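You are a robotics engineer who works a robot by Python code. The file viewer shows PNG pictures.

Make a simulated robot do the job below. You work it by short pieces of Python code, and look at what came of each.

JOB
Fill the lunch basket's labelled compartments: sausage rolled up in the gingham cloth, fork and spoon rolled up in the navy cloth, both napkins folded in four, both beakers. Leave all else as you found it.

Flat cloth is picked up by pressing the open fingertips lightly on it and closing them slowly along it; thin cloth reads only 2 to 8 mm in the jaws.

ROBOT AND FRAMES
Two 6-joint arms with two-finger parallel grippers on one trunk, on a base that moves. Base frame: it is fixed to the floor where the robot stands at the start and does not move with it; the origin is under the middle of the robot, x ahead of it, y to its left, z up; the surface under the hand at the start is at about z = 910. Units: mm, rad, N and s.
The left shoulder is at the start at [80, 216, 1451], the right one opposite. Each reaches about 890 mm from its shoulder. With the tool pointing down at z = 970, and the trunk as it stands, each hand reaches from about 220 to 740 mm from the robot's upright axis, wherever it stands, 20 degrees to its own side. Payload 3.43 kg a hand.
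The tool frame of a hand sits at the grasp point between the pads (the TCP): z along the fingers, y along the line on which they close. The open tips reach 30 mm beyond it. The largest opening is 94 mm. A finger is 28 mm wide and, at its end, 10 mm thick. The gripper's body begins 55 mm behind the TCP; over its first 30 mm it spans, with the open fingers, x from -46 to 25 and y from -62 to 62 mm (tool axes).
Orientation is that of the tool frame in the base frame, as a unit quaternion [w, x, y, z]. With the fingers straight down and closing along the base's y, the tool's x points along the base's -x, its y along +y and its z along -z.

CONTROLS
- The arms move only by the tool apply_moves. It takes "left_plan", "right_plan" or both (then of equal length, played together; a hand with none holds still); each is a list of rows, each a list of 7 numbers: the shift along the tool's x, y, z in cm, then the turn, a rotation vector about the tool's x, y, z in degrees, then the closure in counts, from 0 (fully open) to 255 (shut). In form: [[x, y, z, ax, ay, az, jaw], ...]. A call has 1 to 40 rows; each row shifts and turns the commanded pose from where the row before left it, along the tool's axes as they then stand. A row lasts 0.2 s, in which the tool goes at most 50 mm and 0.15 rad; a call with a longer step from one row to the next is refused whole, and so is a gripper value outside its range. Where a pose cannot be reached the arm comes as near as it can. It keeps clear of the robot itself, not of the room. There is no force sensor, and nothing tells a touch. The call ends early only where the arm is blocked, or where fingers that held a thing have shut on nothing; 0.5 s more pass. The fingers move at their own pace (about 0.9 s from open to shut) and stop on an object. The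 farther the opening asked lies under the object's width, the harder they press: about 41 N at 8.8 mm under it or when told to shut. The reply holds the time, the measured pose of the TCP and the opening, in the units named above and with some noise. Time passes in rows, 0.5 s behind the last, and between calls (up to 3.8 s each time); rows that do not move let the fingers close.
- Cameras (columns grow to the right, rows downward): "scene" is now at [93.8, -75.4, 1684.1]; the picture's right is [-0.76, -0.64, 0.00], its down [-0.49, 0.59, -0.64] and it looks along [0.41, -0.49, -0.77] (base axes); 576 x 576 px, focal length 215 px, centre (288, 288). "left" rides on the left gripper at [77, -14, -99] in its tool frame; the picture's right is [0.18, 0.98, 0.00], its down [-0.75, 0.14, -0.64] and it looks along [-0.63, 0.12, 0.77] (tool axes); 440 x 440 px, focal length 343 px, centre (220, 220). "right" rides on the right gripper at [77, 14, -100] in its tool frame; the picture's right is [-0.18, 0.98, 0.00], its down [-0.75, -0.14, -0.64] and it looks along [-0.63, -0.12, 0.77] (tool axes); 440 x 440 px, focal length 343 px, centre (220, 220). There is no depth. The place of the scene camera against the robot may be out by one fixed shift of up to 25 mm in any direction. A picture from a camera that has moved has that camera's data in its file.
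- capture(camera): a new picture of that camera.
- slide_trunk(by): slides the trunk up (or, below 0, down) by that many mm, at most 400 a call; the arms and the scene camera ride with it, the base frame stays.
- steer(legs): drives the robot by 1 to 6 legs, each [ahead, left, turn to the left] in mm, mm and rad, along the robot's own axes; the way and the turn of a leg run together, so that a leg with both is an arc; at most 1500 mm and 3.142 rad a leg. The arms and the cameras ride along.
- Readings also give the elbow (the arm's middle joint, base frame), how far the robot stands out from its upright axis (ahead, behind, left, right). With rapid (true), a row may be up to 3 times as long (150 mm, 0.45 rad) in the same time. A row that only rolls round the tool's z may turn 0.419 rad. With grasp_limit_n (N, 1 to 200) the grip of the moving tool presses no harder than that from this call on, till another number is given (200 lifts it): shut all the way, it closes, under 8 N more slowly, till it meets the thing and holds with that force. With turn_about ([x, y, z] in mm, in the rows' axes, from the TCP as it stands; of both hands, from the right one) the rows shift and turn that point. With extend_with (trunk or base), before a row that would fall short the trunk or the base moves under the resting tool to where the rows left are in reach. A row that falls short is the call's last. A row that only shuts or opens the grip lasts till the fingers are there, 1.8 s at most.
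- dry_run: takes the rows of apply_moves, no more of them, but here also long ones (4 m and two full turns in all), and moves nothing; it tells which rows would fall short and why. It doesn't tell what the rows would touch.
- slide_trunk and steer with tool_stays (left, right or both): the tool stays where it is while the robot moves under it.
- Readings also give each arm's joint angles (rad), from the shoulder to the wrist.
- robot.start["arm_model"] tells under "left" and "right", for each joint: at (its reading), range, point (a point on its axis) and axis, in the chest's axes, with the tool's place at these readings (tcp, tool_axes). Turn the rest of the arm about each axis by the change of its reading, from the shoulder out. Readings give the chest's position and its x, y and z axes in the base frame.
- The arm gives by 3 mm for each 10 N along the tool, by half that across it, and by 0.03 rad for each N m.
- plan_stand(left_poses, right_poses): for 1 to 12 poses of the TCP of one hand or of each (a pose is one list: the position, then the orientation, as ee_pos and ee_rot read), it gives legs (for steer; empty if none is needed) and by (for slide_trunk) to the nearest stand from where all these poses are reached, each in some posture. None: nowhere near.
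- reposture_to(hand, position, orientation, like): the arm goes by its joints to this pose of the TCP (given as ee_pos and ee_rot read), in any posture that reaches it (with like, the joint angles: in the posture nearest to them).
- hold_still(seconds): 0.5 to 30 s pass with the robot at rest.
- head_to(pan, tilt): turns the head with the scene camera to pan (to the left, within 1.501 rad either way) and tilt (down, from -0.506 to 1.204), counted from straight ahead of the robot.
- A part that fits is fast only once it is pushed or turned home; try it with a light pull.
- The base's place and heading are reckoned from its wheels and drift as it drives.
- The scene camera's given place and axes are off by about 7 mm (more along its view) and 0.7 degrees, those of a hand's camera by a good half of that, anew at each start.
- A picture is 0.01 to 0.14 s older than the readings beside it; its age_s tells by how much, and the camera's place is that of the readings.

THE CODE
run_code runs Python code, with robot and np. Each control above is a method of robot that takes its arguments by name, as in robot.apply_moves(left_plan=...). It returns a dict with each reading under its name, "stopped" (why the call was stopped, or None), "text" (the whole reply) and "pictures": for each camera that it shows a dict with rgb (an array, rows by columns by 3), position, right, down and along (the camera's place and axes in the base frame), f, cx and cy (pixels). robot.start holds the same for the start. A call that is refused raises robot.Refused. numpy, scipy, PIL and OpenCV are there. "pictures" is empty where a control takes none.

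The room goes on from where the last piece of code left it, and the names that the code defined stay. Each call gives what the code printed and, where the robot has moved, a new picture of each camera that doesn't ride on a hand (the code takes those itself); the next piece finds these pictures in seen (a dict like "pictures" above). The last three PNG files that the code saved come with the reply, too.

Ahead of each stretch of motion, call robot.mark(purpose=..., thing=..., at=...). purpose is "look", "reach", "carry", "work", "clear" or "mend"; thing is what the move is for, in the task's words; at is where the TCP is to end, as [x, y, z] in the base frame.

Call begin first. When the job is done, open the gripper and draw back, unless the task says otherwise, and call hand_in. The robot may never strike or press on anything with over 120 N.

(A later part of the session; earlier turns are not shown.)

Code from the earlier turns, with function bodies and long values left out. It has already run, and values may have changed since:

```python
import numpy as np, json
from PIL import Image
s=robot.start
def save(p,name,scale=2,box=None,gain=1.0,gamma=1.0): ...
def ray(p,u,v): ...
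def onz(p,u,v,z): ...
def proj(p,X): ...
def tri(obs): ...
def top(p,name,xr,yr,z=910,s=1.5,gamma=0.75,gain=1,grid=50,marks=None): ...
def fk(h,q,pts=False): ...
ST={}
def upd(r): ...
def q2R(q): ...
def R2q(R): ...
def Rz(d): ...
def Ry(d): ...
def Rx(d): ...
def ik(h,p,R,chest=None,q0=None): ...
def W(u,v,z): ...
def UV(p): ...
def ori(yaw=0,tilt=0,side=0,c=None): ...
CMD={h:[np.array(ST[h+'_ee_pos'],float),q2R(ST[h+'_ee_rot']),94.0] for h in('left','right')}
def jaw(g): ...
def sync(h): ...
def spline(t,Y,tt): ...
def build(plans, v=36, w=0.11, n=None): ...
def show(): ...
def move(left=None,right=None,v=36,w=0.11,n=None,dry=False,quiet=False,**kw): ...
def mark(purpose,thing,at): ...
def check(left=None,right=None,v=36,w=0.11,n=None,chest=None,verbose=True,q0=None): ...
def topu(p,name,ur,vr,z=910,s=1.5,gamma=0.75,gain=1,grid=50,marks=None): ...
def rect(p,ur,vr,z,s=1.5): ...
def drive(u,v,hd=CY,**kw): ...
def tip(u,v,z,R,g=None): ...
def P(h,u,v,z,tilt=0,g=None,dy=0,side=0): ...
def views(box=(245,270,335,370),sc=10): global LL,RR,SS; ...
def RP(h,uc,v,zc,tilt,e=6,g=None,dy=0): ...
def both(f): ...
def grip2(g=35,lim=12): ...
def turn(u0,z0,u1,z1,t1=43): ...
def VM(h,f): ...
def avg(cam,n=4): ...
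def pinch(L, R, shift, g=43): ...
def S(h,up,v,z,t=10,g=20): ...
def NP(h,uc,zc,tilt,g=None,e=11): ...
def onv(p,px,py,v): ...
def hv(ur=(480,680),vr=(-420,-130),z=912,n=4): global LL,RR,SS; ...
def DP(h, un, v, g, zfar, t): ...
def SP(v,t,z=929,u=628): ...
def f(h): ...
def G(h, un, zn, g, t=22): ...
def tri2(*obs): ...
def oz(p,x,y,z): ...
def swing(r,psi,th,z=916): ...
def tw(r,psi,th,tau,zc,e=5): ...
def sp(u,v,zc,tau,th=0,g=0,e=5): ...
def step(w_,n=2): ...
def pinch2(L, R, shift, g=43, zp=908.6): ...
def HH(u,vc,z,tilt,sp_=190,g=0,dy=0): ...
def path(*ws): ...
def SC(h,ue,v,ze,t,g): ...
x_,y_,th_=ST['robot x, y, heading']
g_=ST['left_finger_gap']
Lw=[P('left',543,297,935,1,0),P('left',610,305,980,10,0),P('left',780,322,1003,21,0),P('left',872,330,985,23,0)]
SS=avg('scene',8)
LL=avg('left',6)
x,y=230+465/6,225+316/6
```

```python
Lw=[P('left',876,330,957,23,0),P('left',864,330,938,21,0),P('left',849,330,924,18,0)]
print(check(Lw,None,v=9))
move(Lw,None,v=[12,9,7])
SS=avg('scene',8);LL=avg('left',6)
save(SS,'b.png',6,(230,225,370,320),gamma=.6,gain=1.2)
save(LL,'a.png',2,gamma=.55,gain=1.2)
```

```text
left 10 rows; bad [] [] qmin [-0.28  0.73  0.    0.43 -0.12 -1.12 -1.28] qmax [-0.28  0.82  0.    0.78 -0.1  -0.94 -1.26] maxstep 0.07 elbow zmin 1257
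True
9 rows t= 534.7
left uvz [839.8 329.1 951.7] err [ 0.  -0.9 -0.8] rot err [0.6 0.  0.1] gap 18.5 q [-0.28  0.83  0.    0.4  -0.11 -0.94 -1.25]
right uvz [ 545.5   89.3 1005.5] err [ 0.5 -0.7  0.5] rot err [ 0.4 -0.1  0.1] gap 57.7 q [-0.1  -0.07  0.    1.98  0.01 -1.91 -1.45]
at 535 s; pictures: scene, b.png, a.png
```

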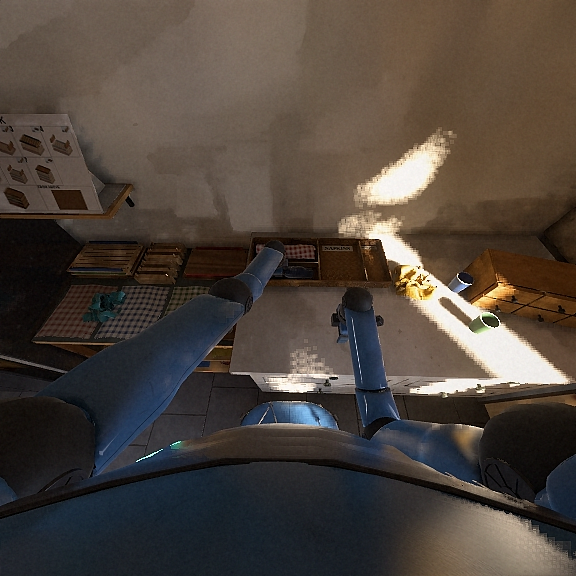

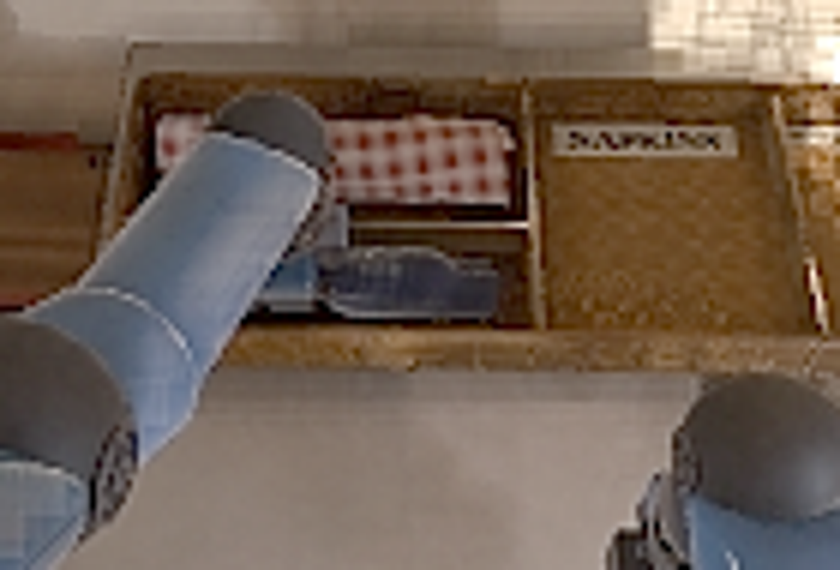

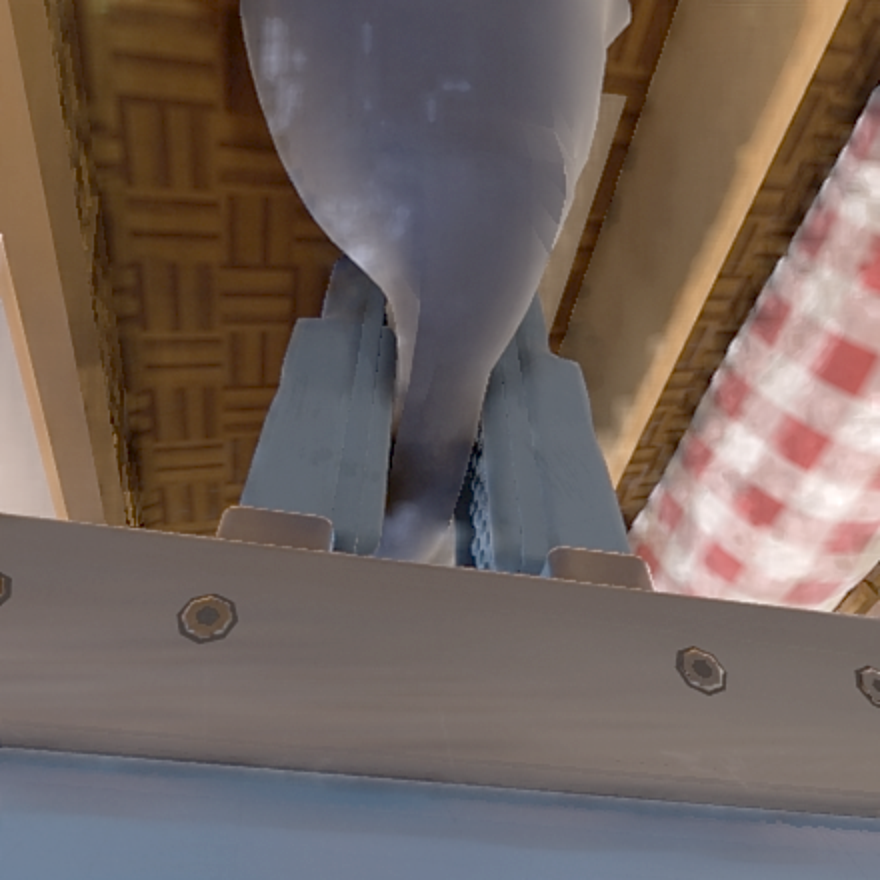

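```python
mark('clear','fork and spoon rolled in the navy cloth',W(800,325,1060))
Lw=[P('left',847,330,922.8,18,0),P('left',846,330,925.5,18,38),P('left',835,330,962,19,44),P('left',812,322,1035,22,50)]
print(check(Lw,None,n=[1,4,3,3]))
move(Lw,None,n=[1,4,3,3])
SS=avg('scene',8);LL=avg('left',8)
save(SS,'b.png',6,(230,225,370,320),gamma=.6,gain=1.2)
save(LL,'a.png',2,gamma=.55,gain=1.2)
topu(LL,'c.png',(770,960),(140,450),z=930,s=3.5,gamma=.55,gain=1.2,grid=50)
```

```text
left 11 rows; bad [] [] qmin [-0.32  0.53  0.    0.43 -0.11 -1.46 -1.28] qmax [-0.28  0.82  0.    1.29 -0.09 -0.95 -1.26] maxstep 0.16 elbow zmin 1209
True
11 rows t= 537.6
left uvz [ 800.4  320.9 1062.3] err [-0.3 -1.1 -0.5] rot err [ 0.6 -0.2  0.1] gap 50.0 q [-0.32  0.53  0.    1.3  -0.12 -1.46 -1.27]
right uvz [ 545.8   89.3 1005.5] err [ 0.8 -0.7  0.5] rot err [ 0.4 -0.1  0.1] gap 57.7 q [-0.1  -0.07  0.    1.98  0.01 -1.91 -1.45]
at 538 s; pictures: scene, b.png, a.png, c.png
```

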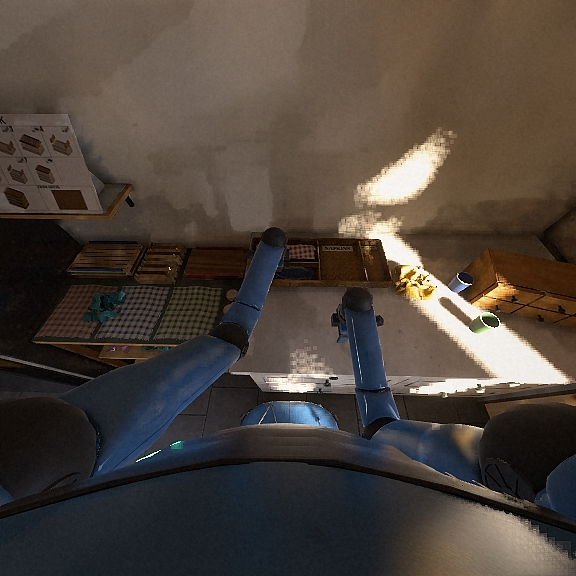

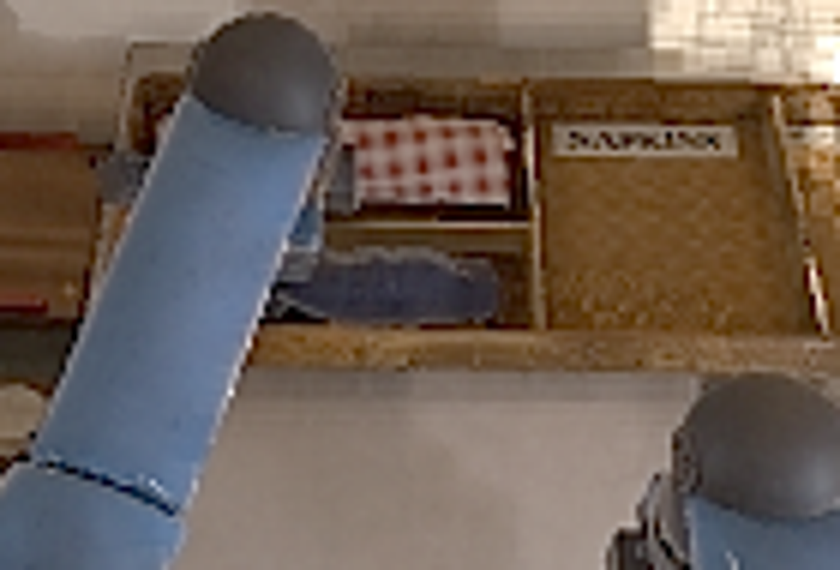

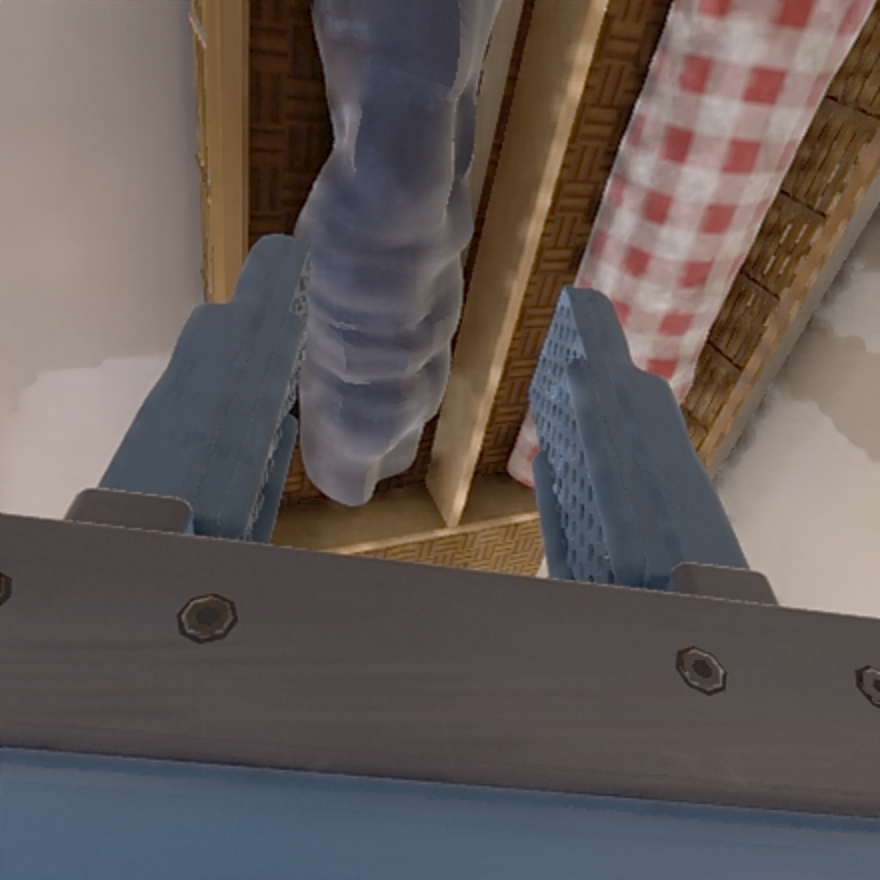

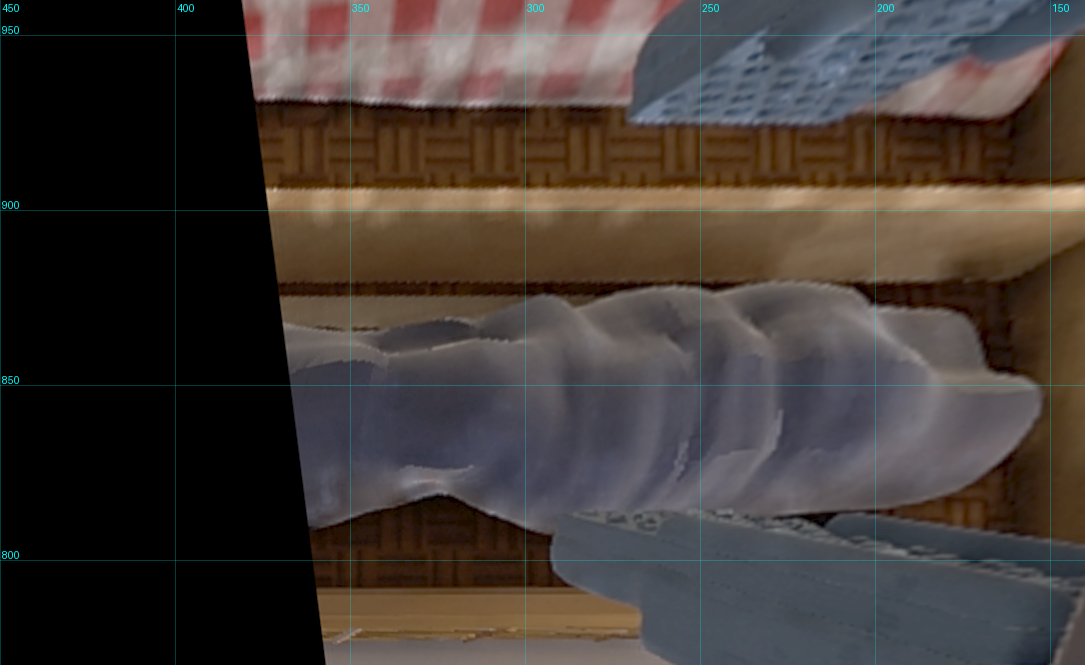

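```python
mark('clear','fork and spoon rolled in the navy cloth',W(560,440,1020))
move([P('left',700,380,1030,14,60),P('left',560,440,985,0,60)],None,v=45)
SS=avg('scene',12)
save(SS,'a.png',5,(230,220,430,340),gamma=.65,gain=1.1)
save(SS,'c.png',5,(20,230,260,380),gamma=.55,gain=1.3)
mark('reach','napkins',W(545,-272,1005))
drive(140,-100)
show()
SS=avg('scene',12)
save(SS,'b.png',4,(180,190,460,400),gamma=.75,gain=1.0)
```

```text
7 rows t= 539.5
left uvz [ 559.6  440.  1015. ] err [-0.4 -0.   0. ] rot err [ 0.2 -0.3 -0.2] gap 59.9 q [-0.14 -0.    0.    1.94 -0.   -1.94 -1.46]
right uvz [ 545.6   89.2 1005.5] err [ 0.6 -0.8  0.5] rot err [ 0.4 -0.1  0.1] gap 57.7 q [-0.1  -0.07  0.    1.98  0.01 -1.91 -1.45]
stopped None base uv [ 143.9 -103.1    0. ] -7.85 chest [128.1, -126.3, 1502.8]
left uvz [ 566.7   64.2 1015.5] err [0. 0. 0.] rot err [0. 0. 0.] gap 59.9 q [-0.14 -0.    0.    1.94 -0.01 -1.94 -1.46]
right uvz [ 546.9 -286.2 1005.1] err [0. 0. 0.] rot err [0. 0. 0.] gap 57.7 q [-0.1  -0.07  0.    1.98  0.01 -1.91 -1.45]
at 542 s; pictures: scene, a.png, c.png, b.png
```

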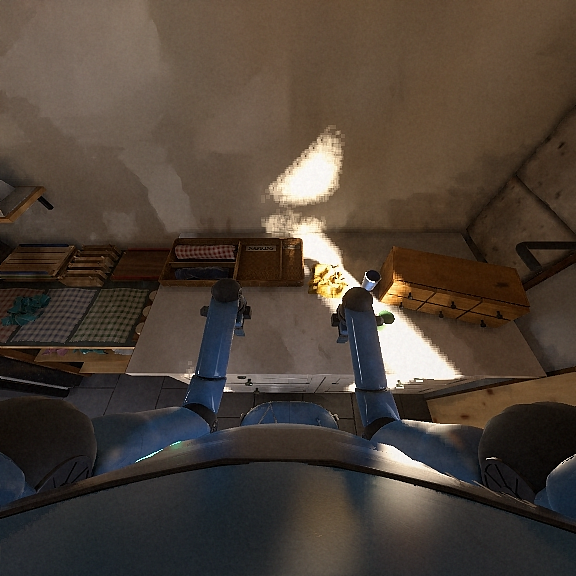

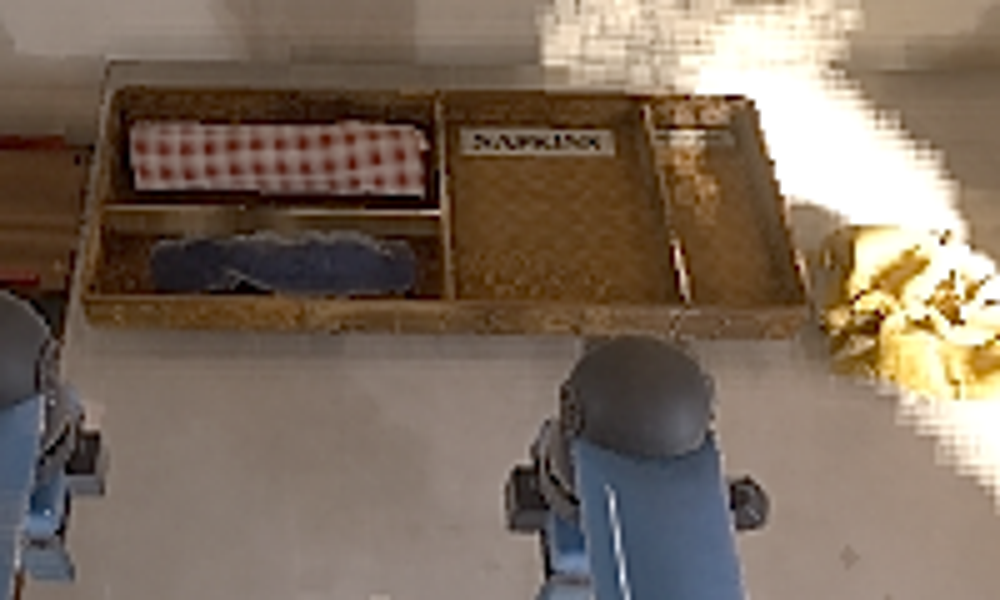

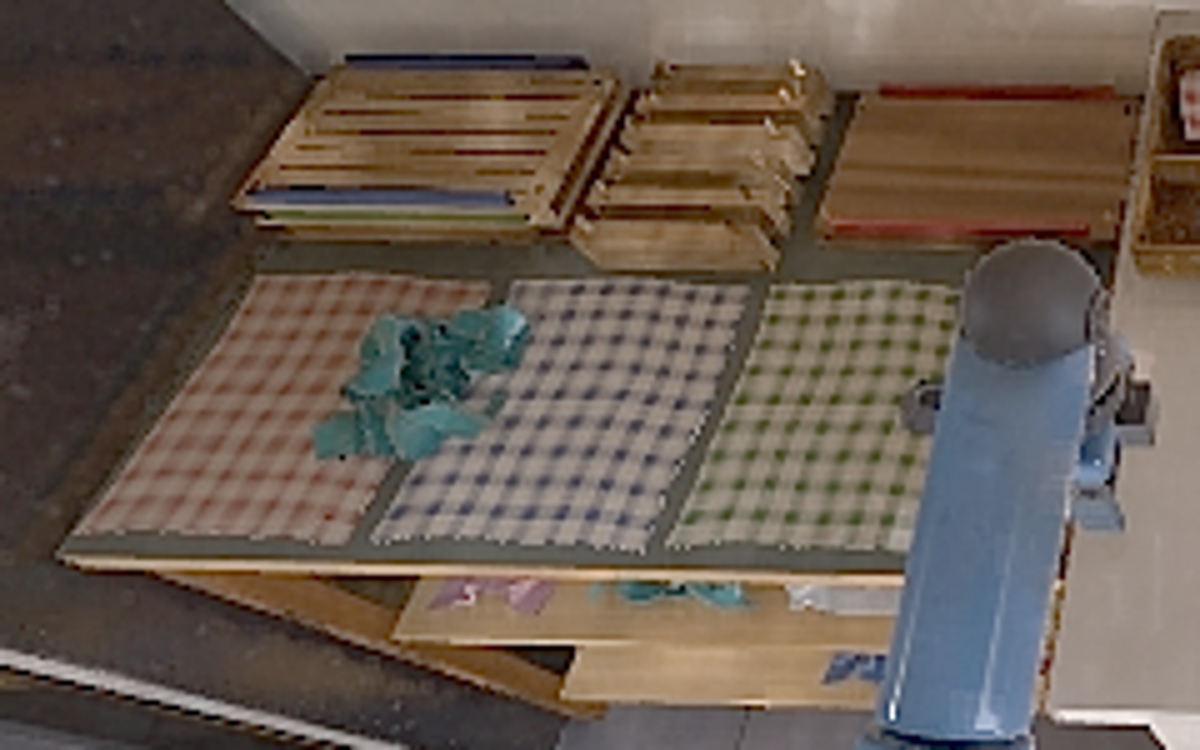

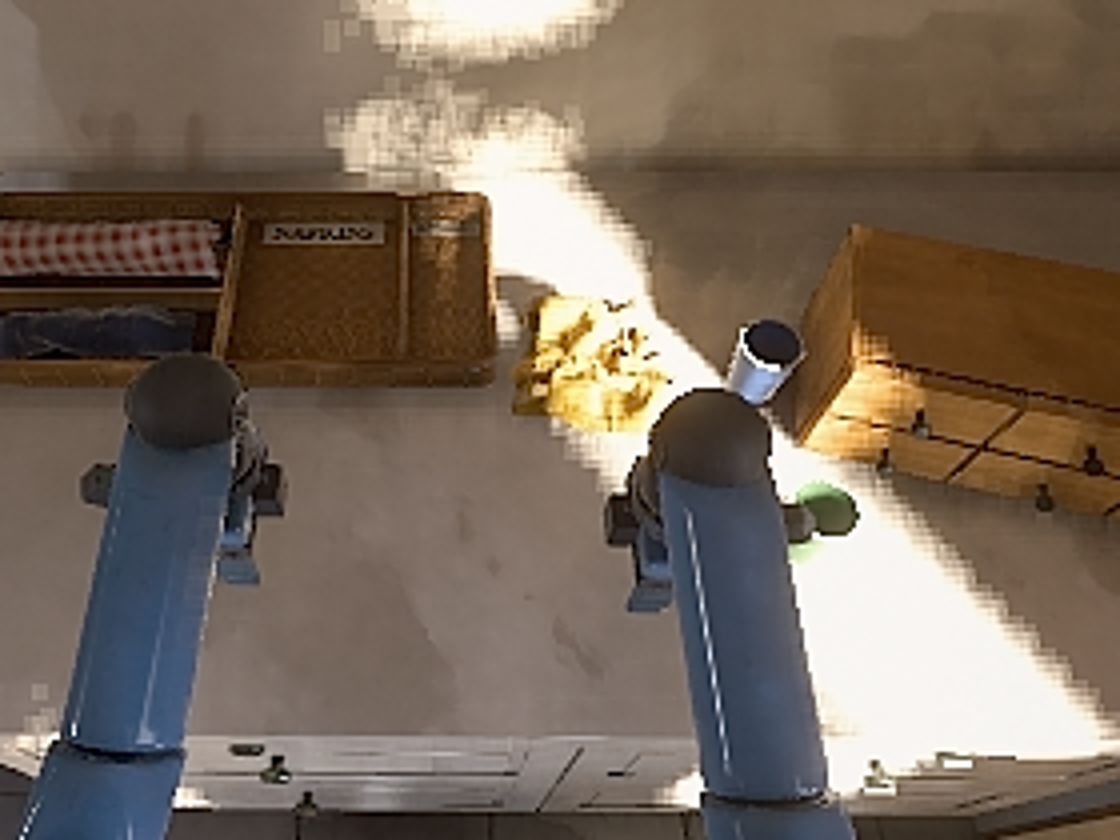

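```python
r=robot.hold_still(seconds=0.5);upd(r);sync('left');sync('right');CMD['left'][2]=60;CMD['right'][2]=58
save(s['pictures']['scene'],'c.png',2,gamma=.65)
Rw=[P('right',690,-262,1030,14,50),P('right',790,-245,1065,23,50)]
print(check(None,Rw))
mark('reach','napkins',Rw[-1][0])
move(None,Rw)
RR=avg('right',8)
save(RR,'a.png',2,gamma=.9)
topu(RR,'b.png',(680,960),(-420,-140),z=925,s=3.5,gamma=.9,grid=50)
```

```text
right 8 rows; bad [] [] qmin [-0.15 -0.07  0.    1.6  -0.06 -1.91 -1.45] qmax [-0.1   0.4   0.    1.98  0.01 -1.6  -1.43] maxstep 0.08 elbow zmin 1139
True
8 rows t= 544.7
left uvz [ 566.6   66.6 1015.1] err [-0.1 -0.3  0. ] rot err [0. 0. 0.] gap 59.9 q [-0.14 -0.    0.    1.94 -0.01 -1.94 -1.46]
right uvz [ 778.2 -244.9 1092.6] err [-0.1  0.1 -0. ] rot err [-0.1  0.1  0.2] gap 51.8 q [-0.15  0.4   0.    1.6  -0.06 -1.6  -1.43]
at 545 s; pictures: scene, c.png, a.png, b.png
```

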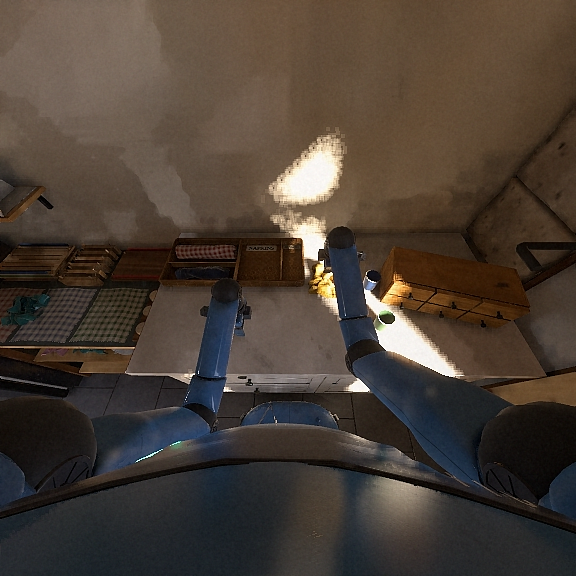

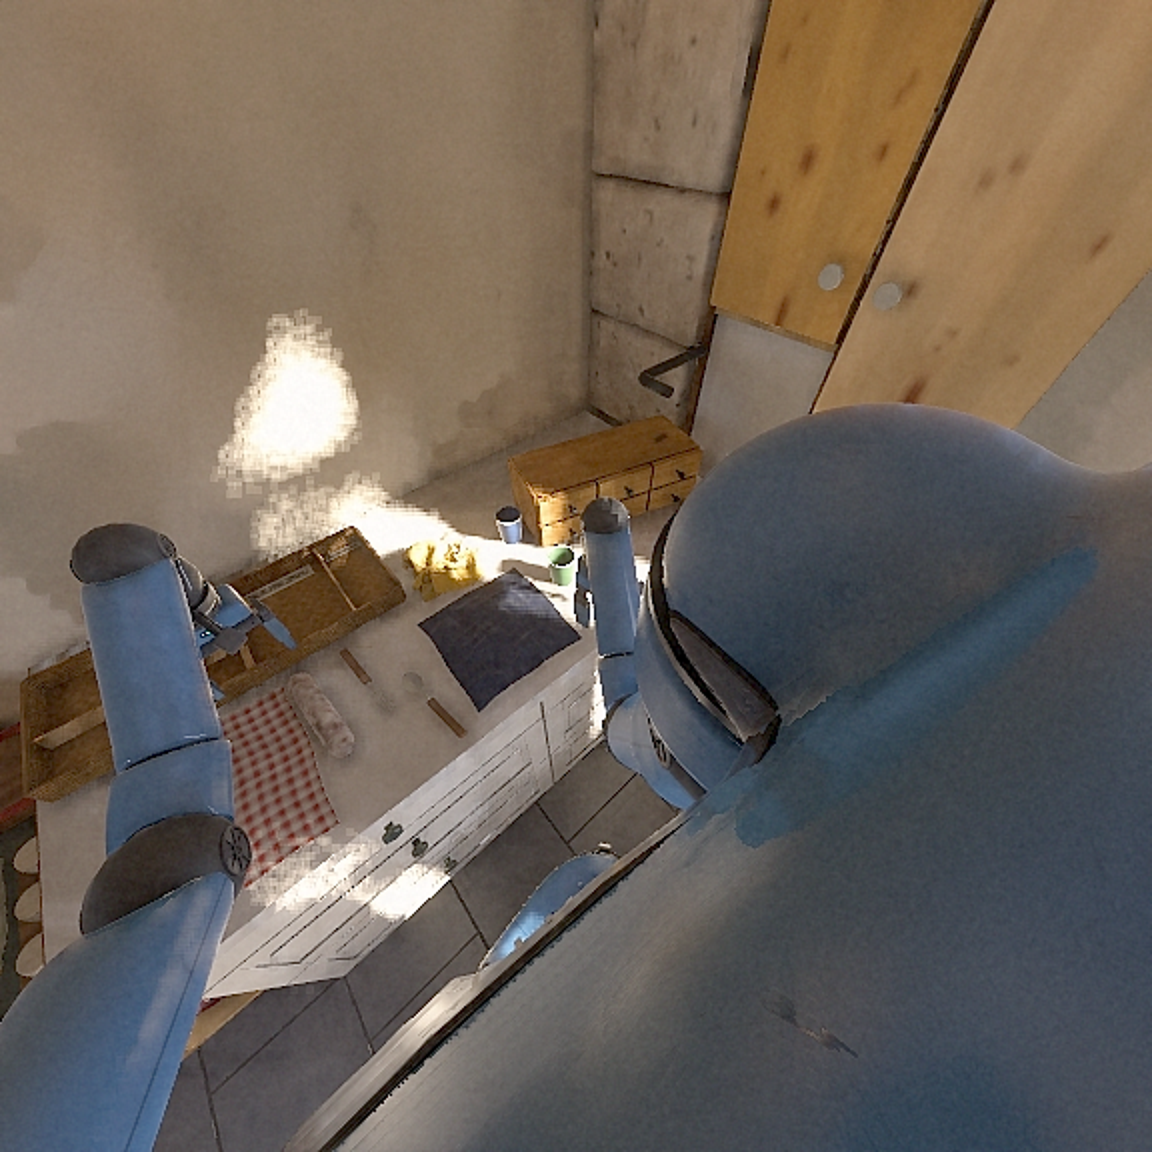

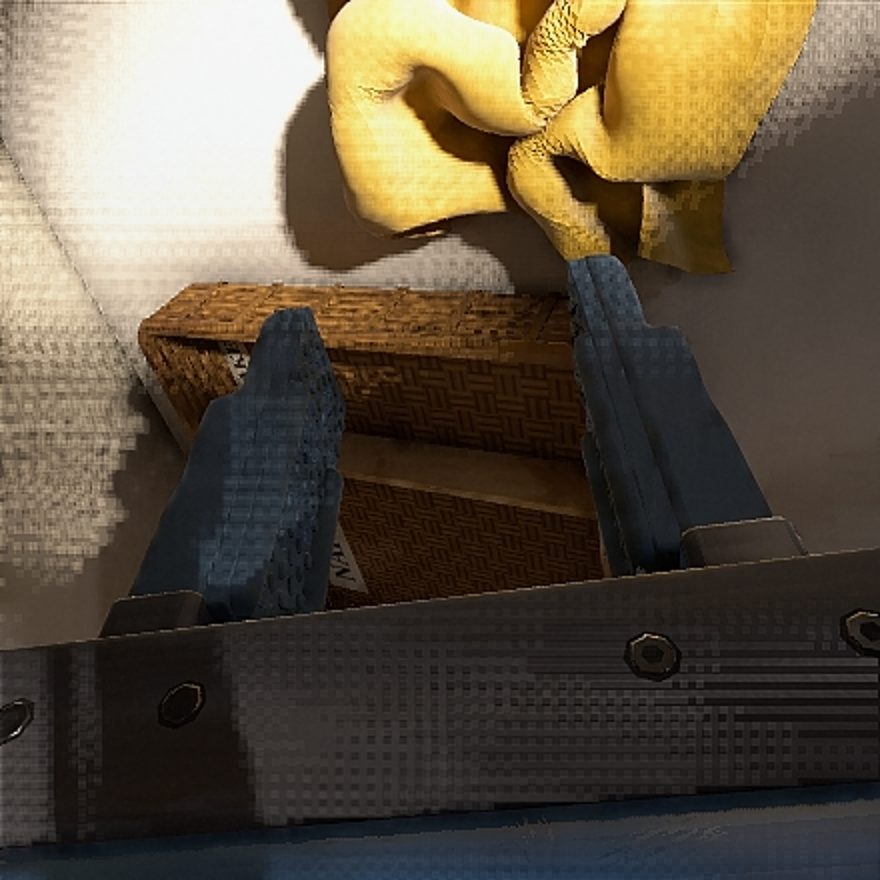

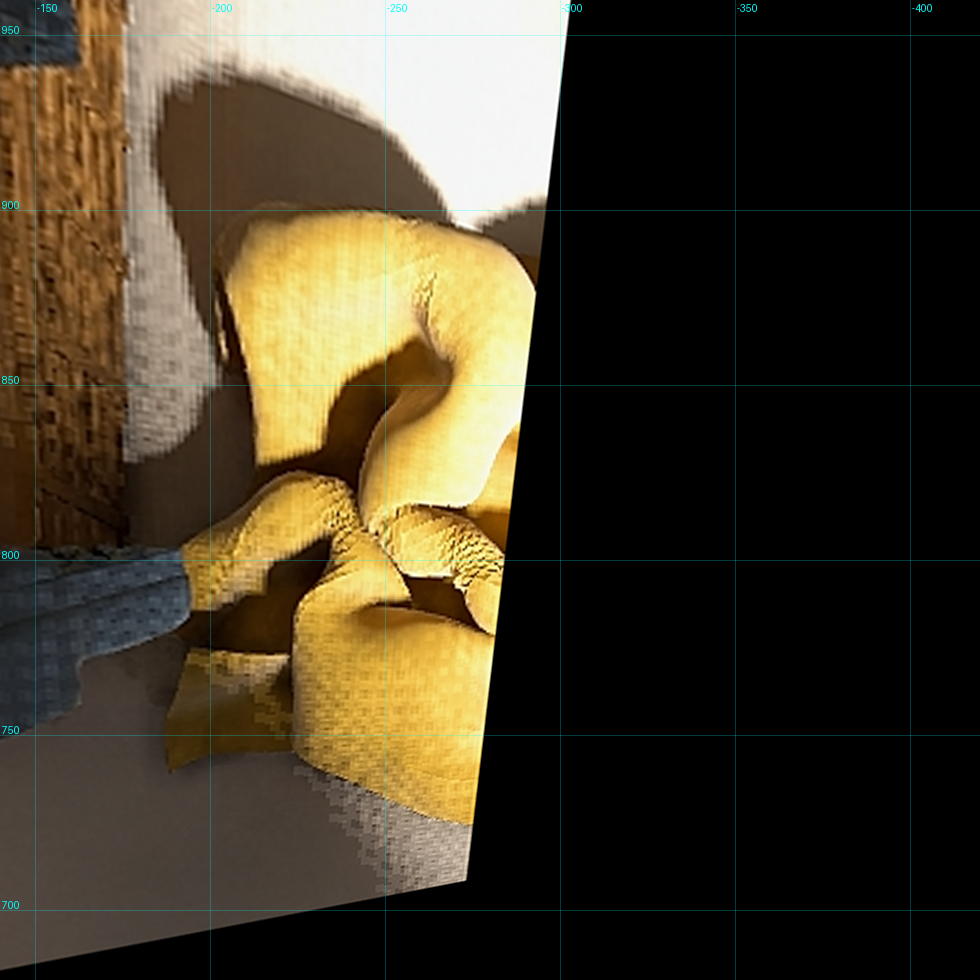

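```python
RA=RR
Rw=[P('right',785,-345,1075,24,70)]
print(check(None,Rw))
mark('look','napkins',Rw[-1][0])
move(None,Rw)
RR=avg('right',8);RB=RR
save(RR,'a.png',2.4,gamma=1.1)
topu(RR,'b.png',(680,960),(-420,-140),z=925,s=3.5,gamma=1.1,grid=50)
```

```text
right 3 rows; bad [] [] qmin [-0.15  0.37  0.    1.6  -0.06 -1.62 -1.62] qmax [ 0.06  0.4   0.    1.67  0.02 -1.6  -1.43] maxstep 0.09 elbow zmin 1179
True
3 rows t= 545.8
left uvz [ 566.9   67.2 1014.9] err [ 0.2  0.3 -0.2] rot err [0. 0. 0.] gap 59.9 q [-0.14 -0.    0.    1.94 -0.01 -1.94 -1.46]
right uvz [ 772.9 -344.3 1102.5] err [0.1 0.7 0.1] rot err [-0.2  0.1  0.2] gap 69.9 q [ 0.06  0.37  0.    1.67  0.02 -1.63 -1.62]
at 546 s; pictures: scene, a.png, b.png
```

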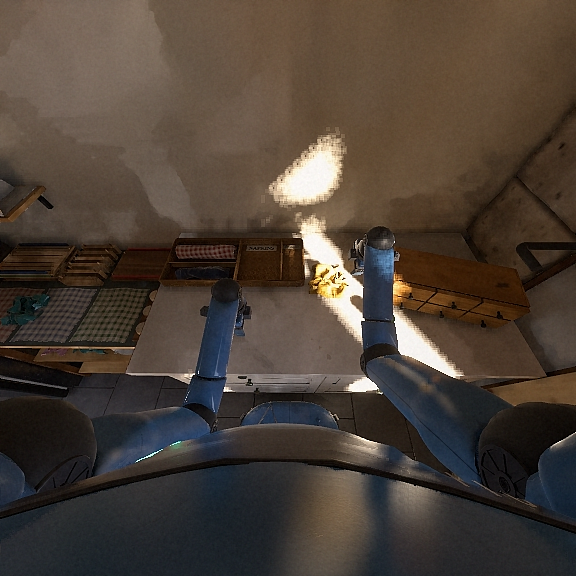

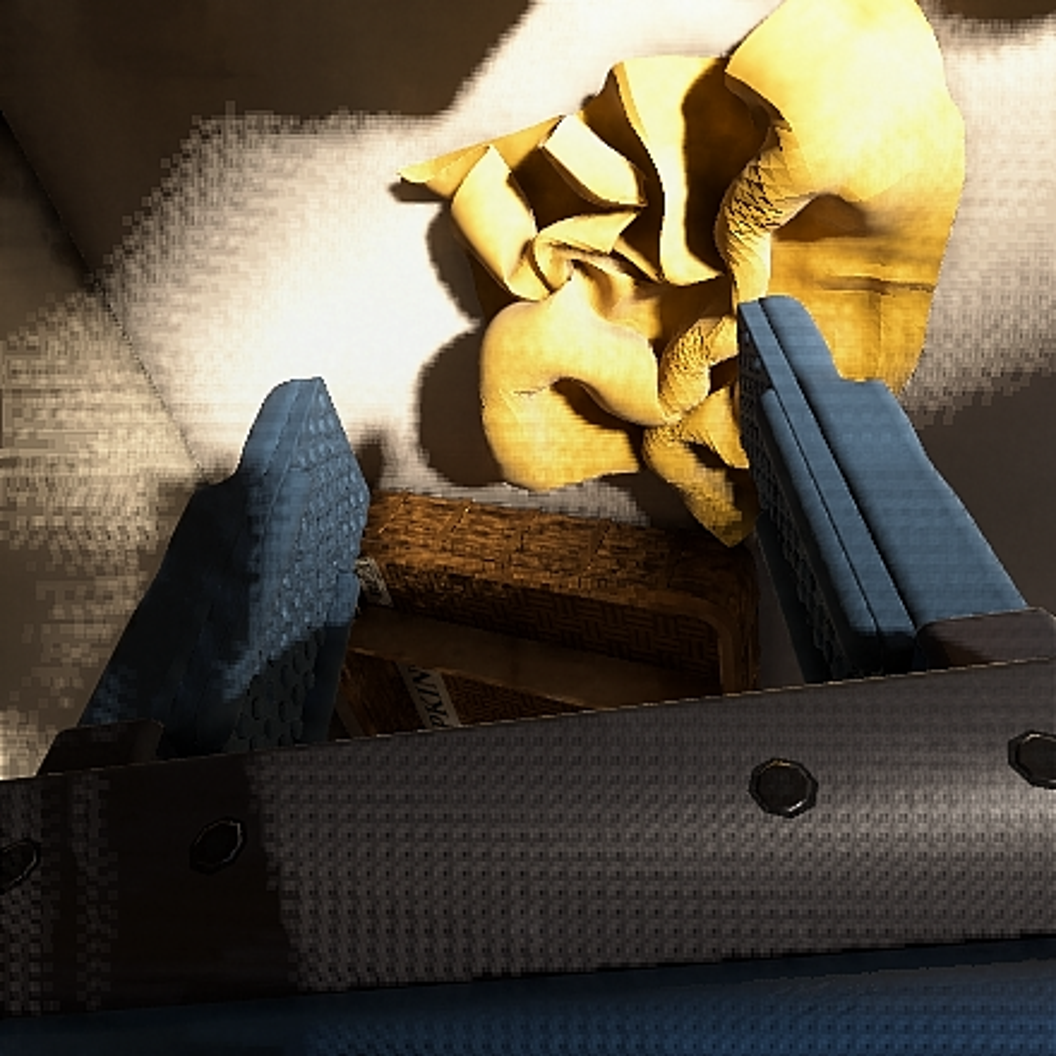

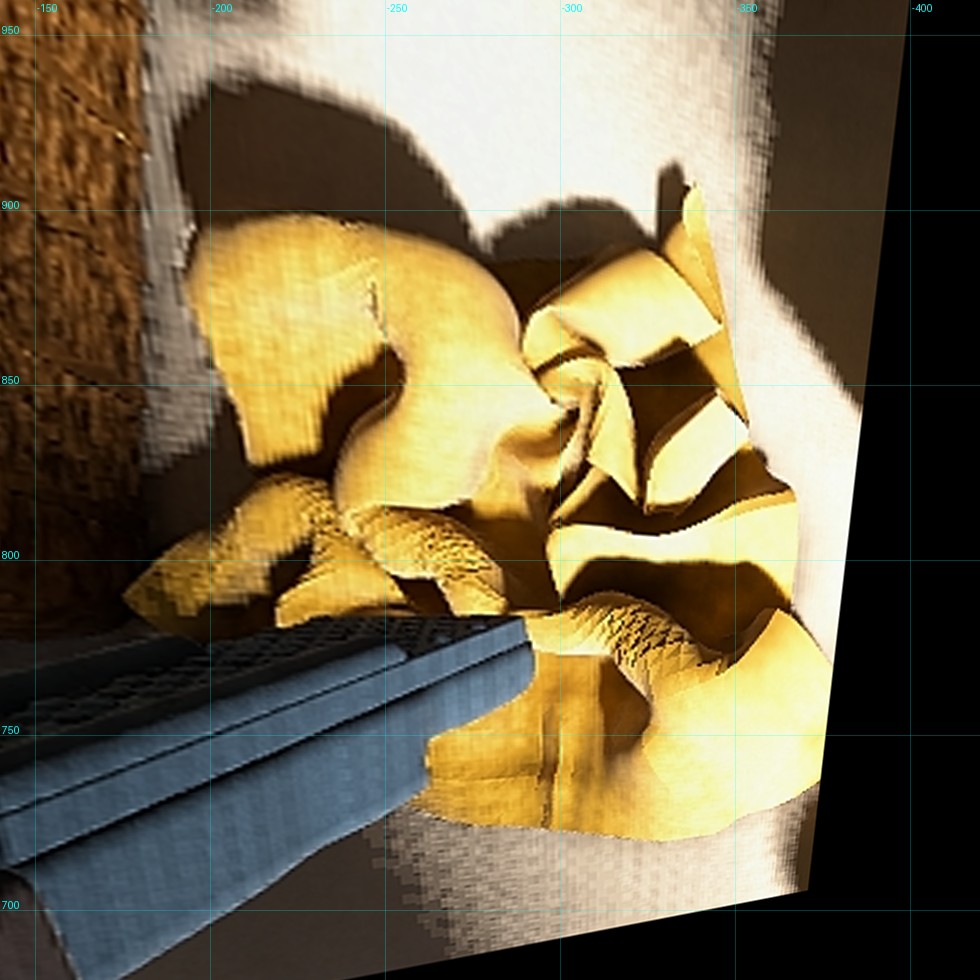

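```python
mark('look','napkins',ST['right_ee_pos'])
r=robot.head_to(pan=1.35,tilt=0.65);upd(r)
SL=avg('scene',8);save(SL,'a.png',2,gamma=.55,gain=1.2)
r=robot.head_to(pan=-1.35,tilt=0.65);upd(r)
SR=avg('scene',8);save(SR,'b.png',2,gamma=.55,gain=1.2)
print(r['text'])
```

```text
time_s: 550.5
left_ee_pos: [570.5, -12.8, 1015.0]
left_ee_rot: [0.0, 0.761, 0.649, 0.003]
left_finger_gap: 59.9
left_joint angles: [-0.138, -0.003, 0.0, 1.944, -0.007, -1.937, -1.457]
left_elbow: [271.0, 70.0, 1140.0]
right_ee_pos: [717.2, -448.9, 1102.4]
right_ee_rot: [0.135, -0.643, 0.737, -0.157]
right_finger_gap: 69.9
right_joint angles: [0.058, 0.372, 0.0, 1.672, 0.023, -1.627, -1.623]
right_elbow: [341.0, -379.0, 1179.0]
trunk travel left (down, up): [-834.0, 6.0]
robot x, y, heading: [128.2, -122.0, -0.137]
stands out: [680.0, 370.0, 360.0, 370.0]
chest position: [128.7, -122.5, 1502.8]
chest axes: [[0.9905, -0.1377, -0.0002], [0.1377, 0.9905, 0.0], [0.0002, 0.0, 1.0]]
head pan, tilt: [-1.349, 0.649]
at 551 s; pictures: scene, a.png, b.png
```

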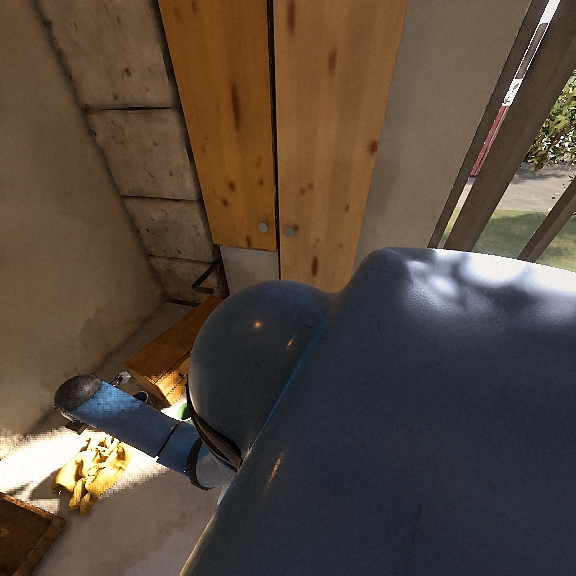

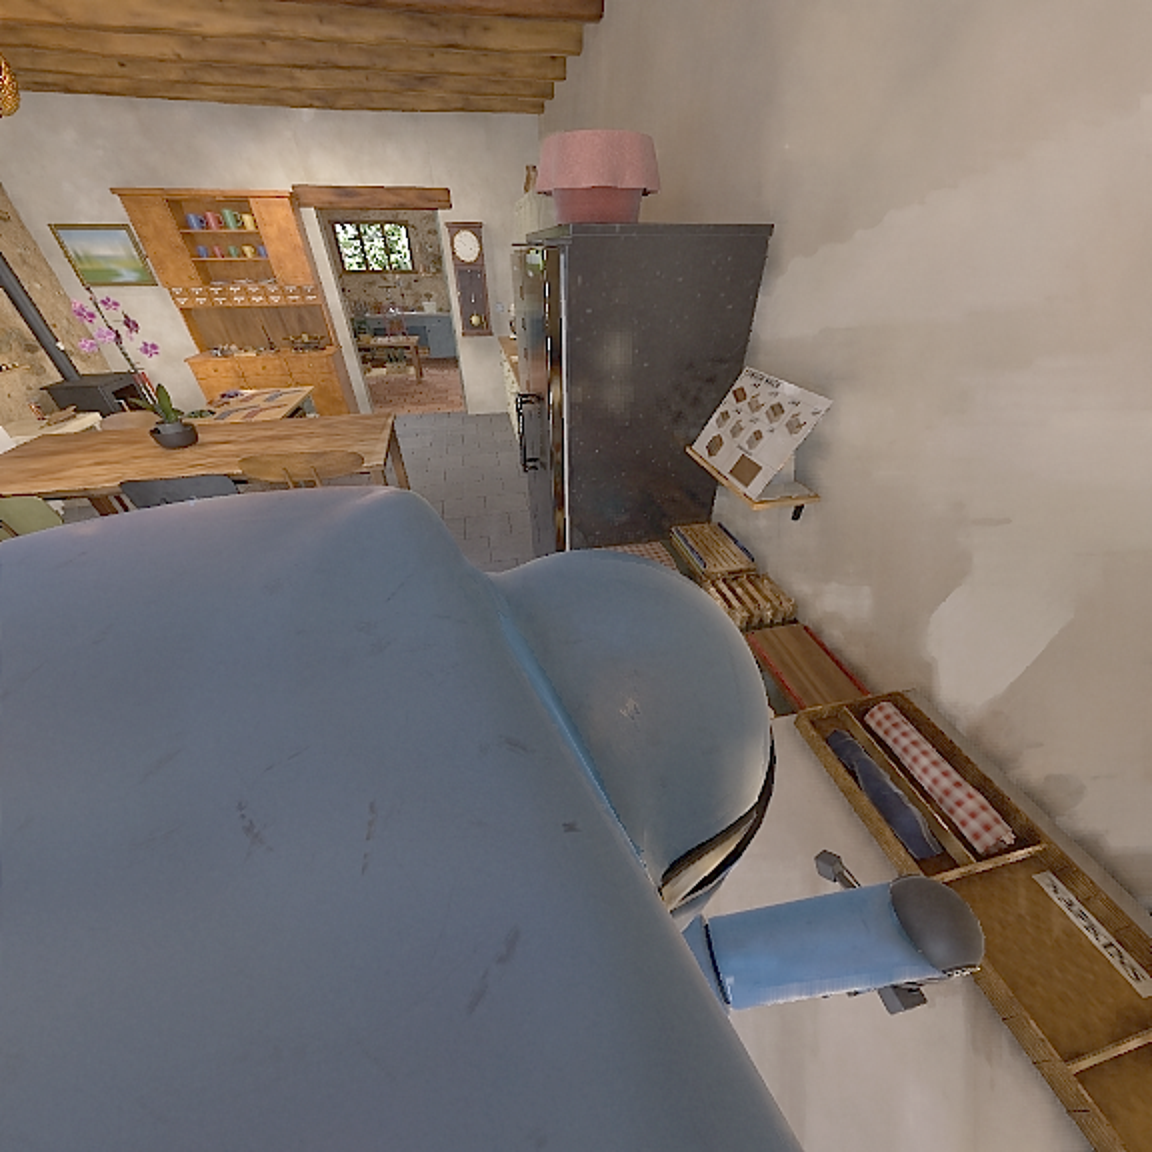

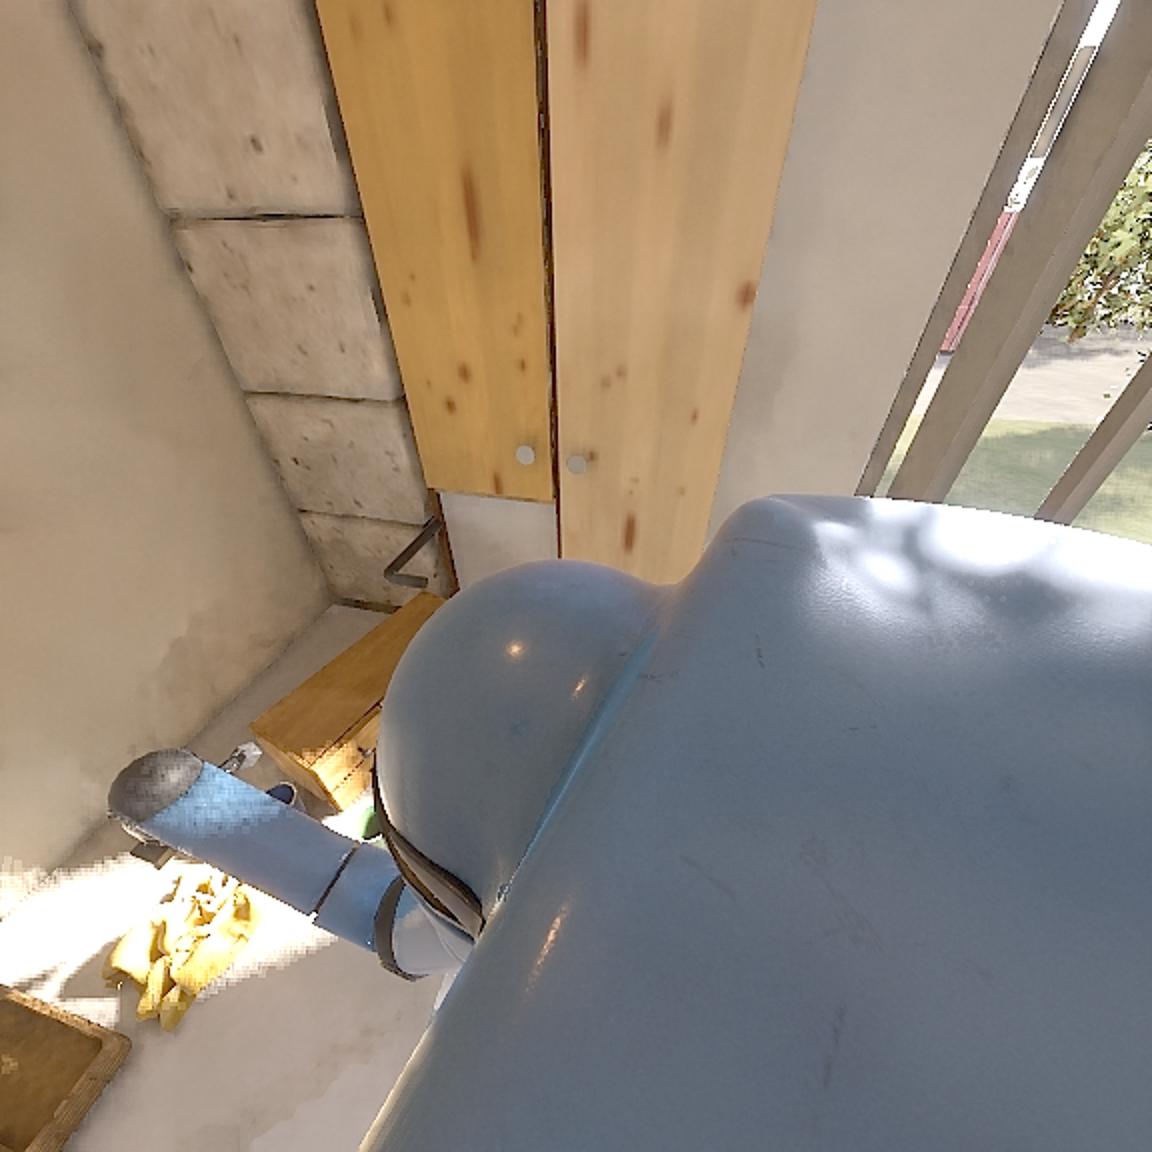

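```python
r=robot.head_to(pan=0.0,tilt=1.0);upd(r)
RB=avg('right',16)
def enh(p,box,sc,name):
    im=p['rgb'].astype(float)
    b=im[...,2]*0.8+im[...,1]*0.2
    im2=np.clip(im/255,0,1)**np.array([1.6,1.4,1.0])
    Image.fromarray((im2*255).astype(np.uint8)).crop(box).resize(((box[2]-box[0])*sc,(box[3]-box[1])*sc),Image.LANCZOS).save(name)
enh(RB,(155,0,410,240),5,'a.png')
save(RA,'b.png',5,(130,0,420,150),gamma=.8)
```

```text
at 552 s; pictures: scene, a.png, b.png
```

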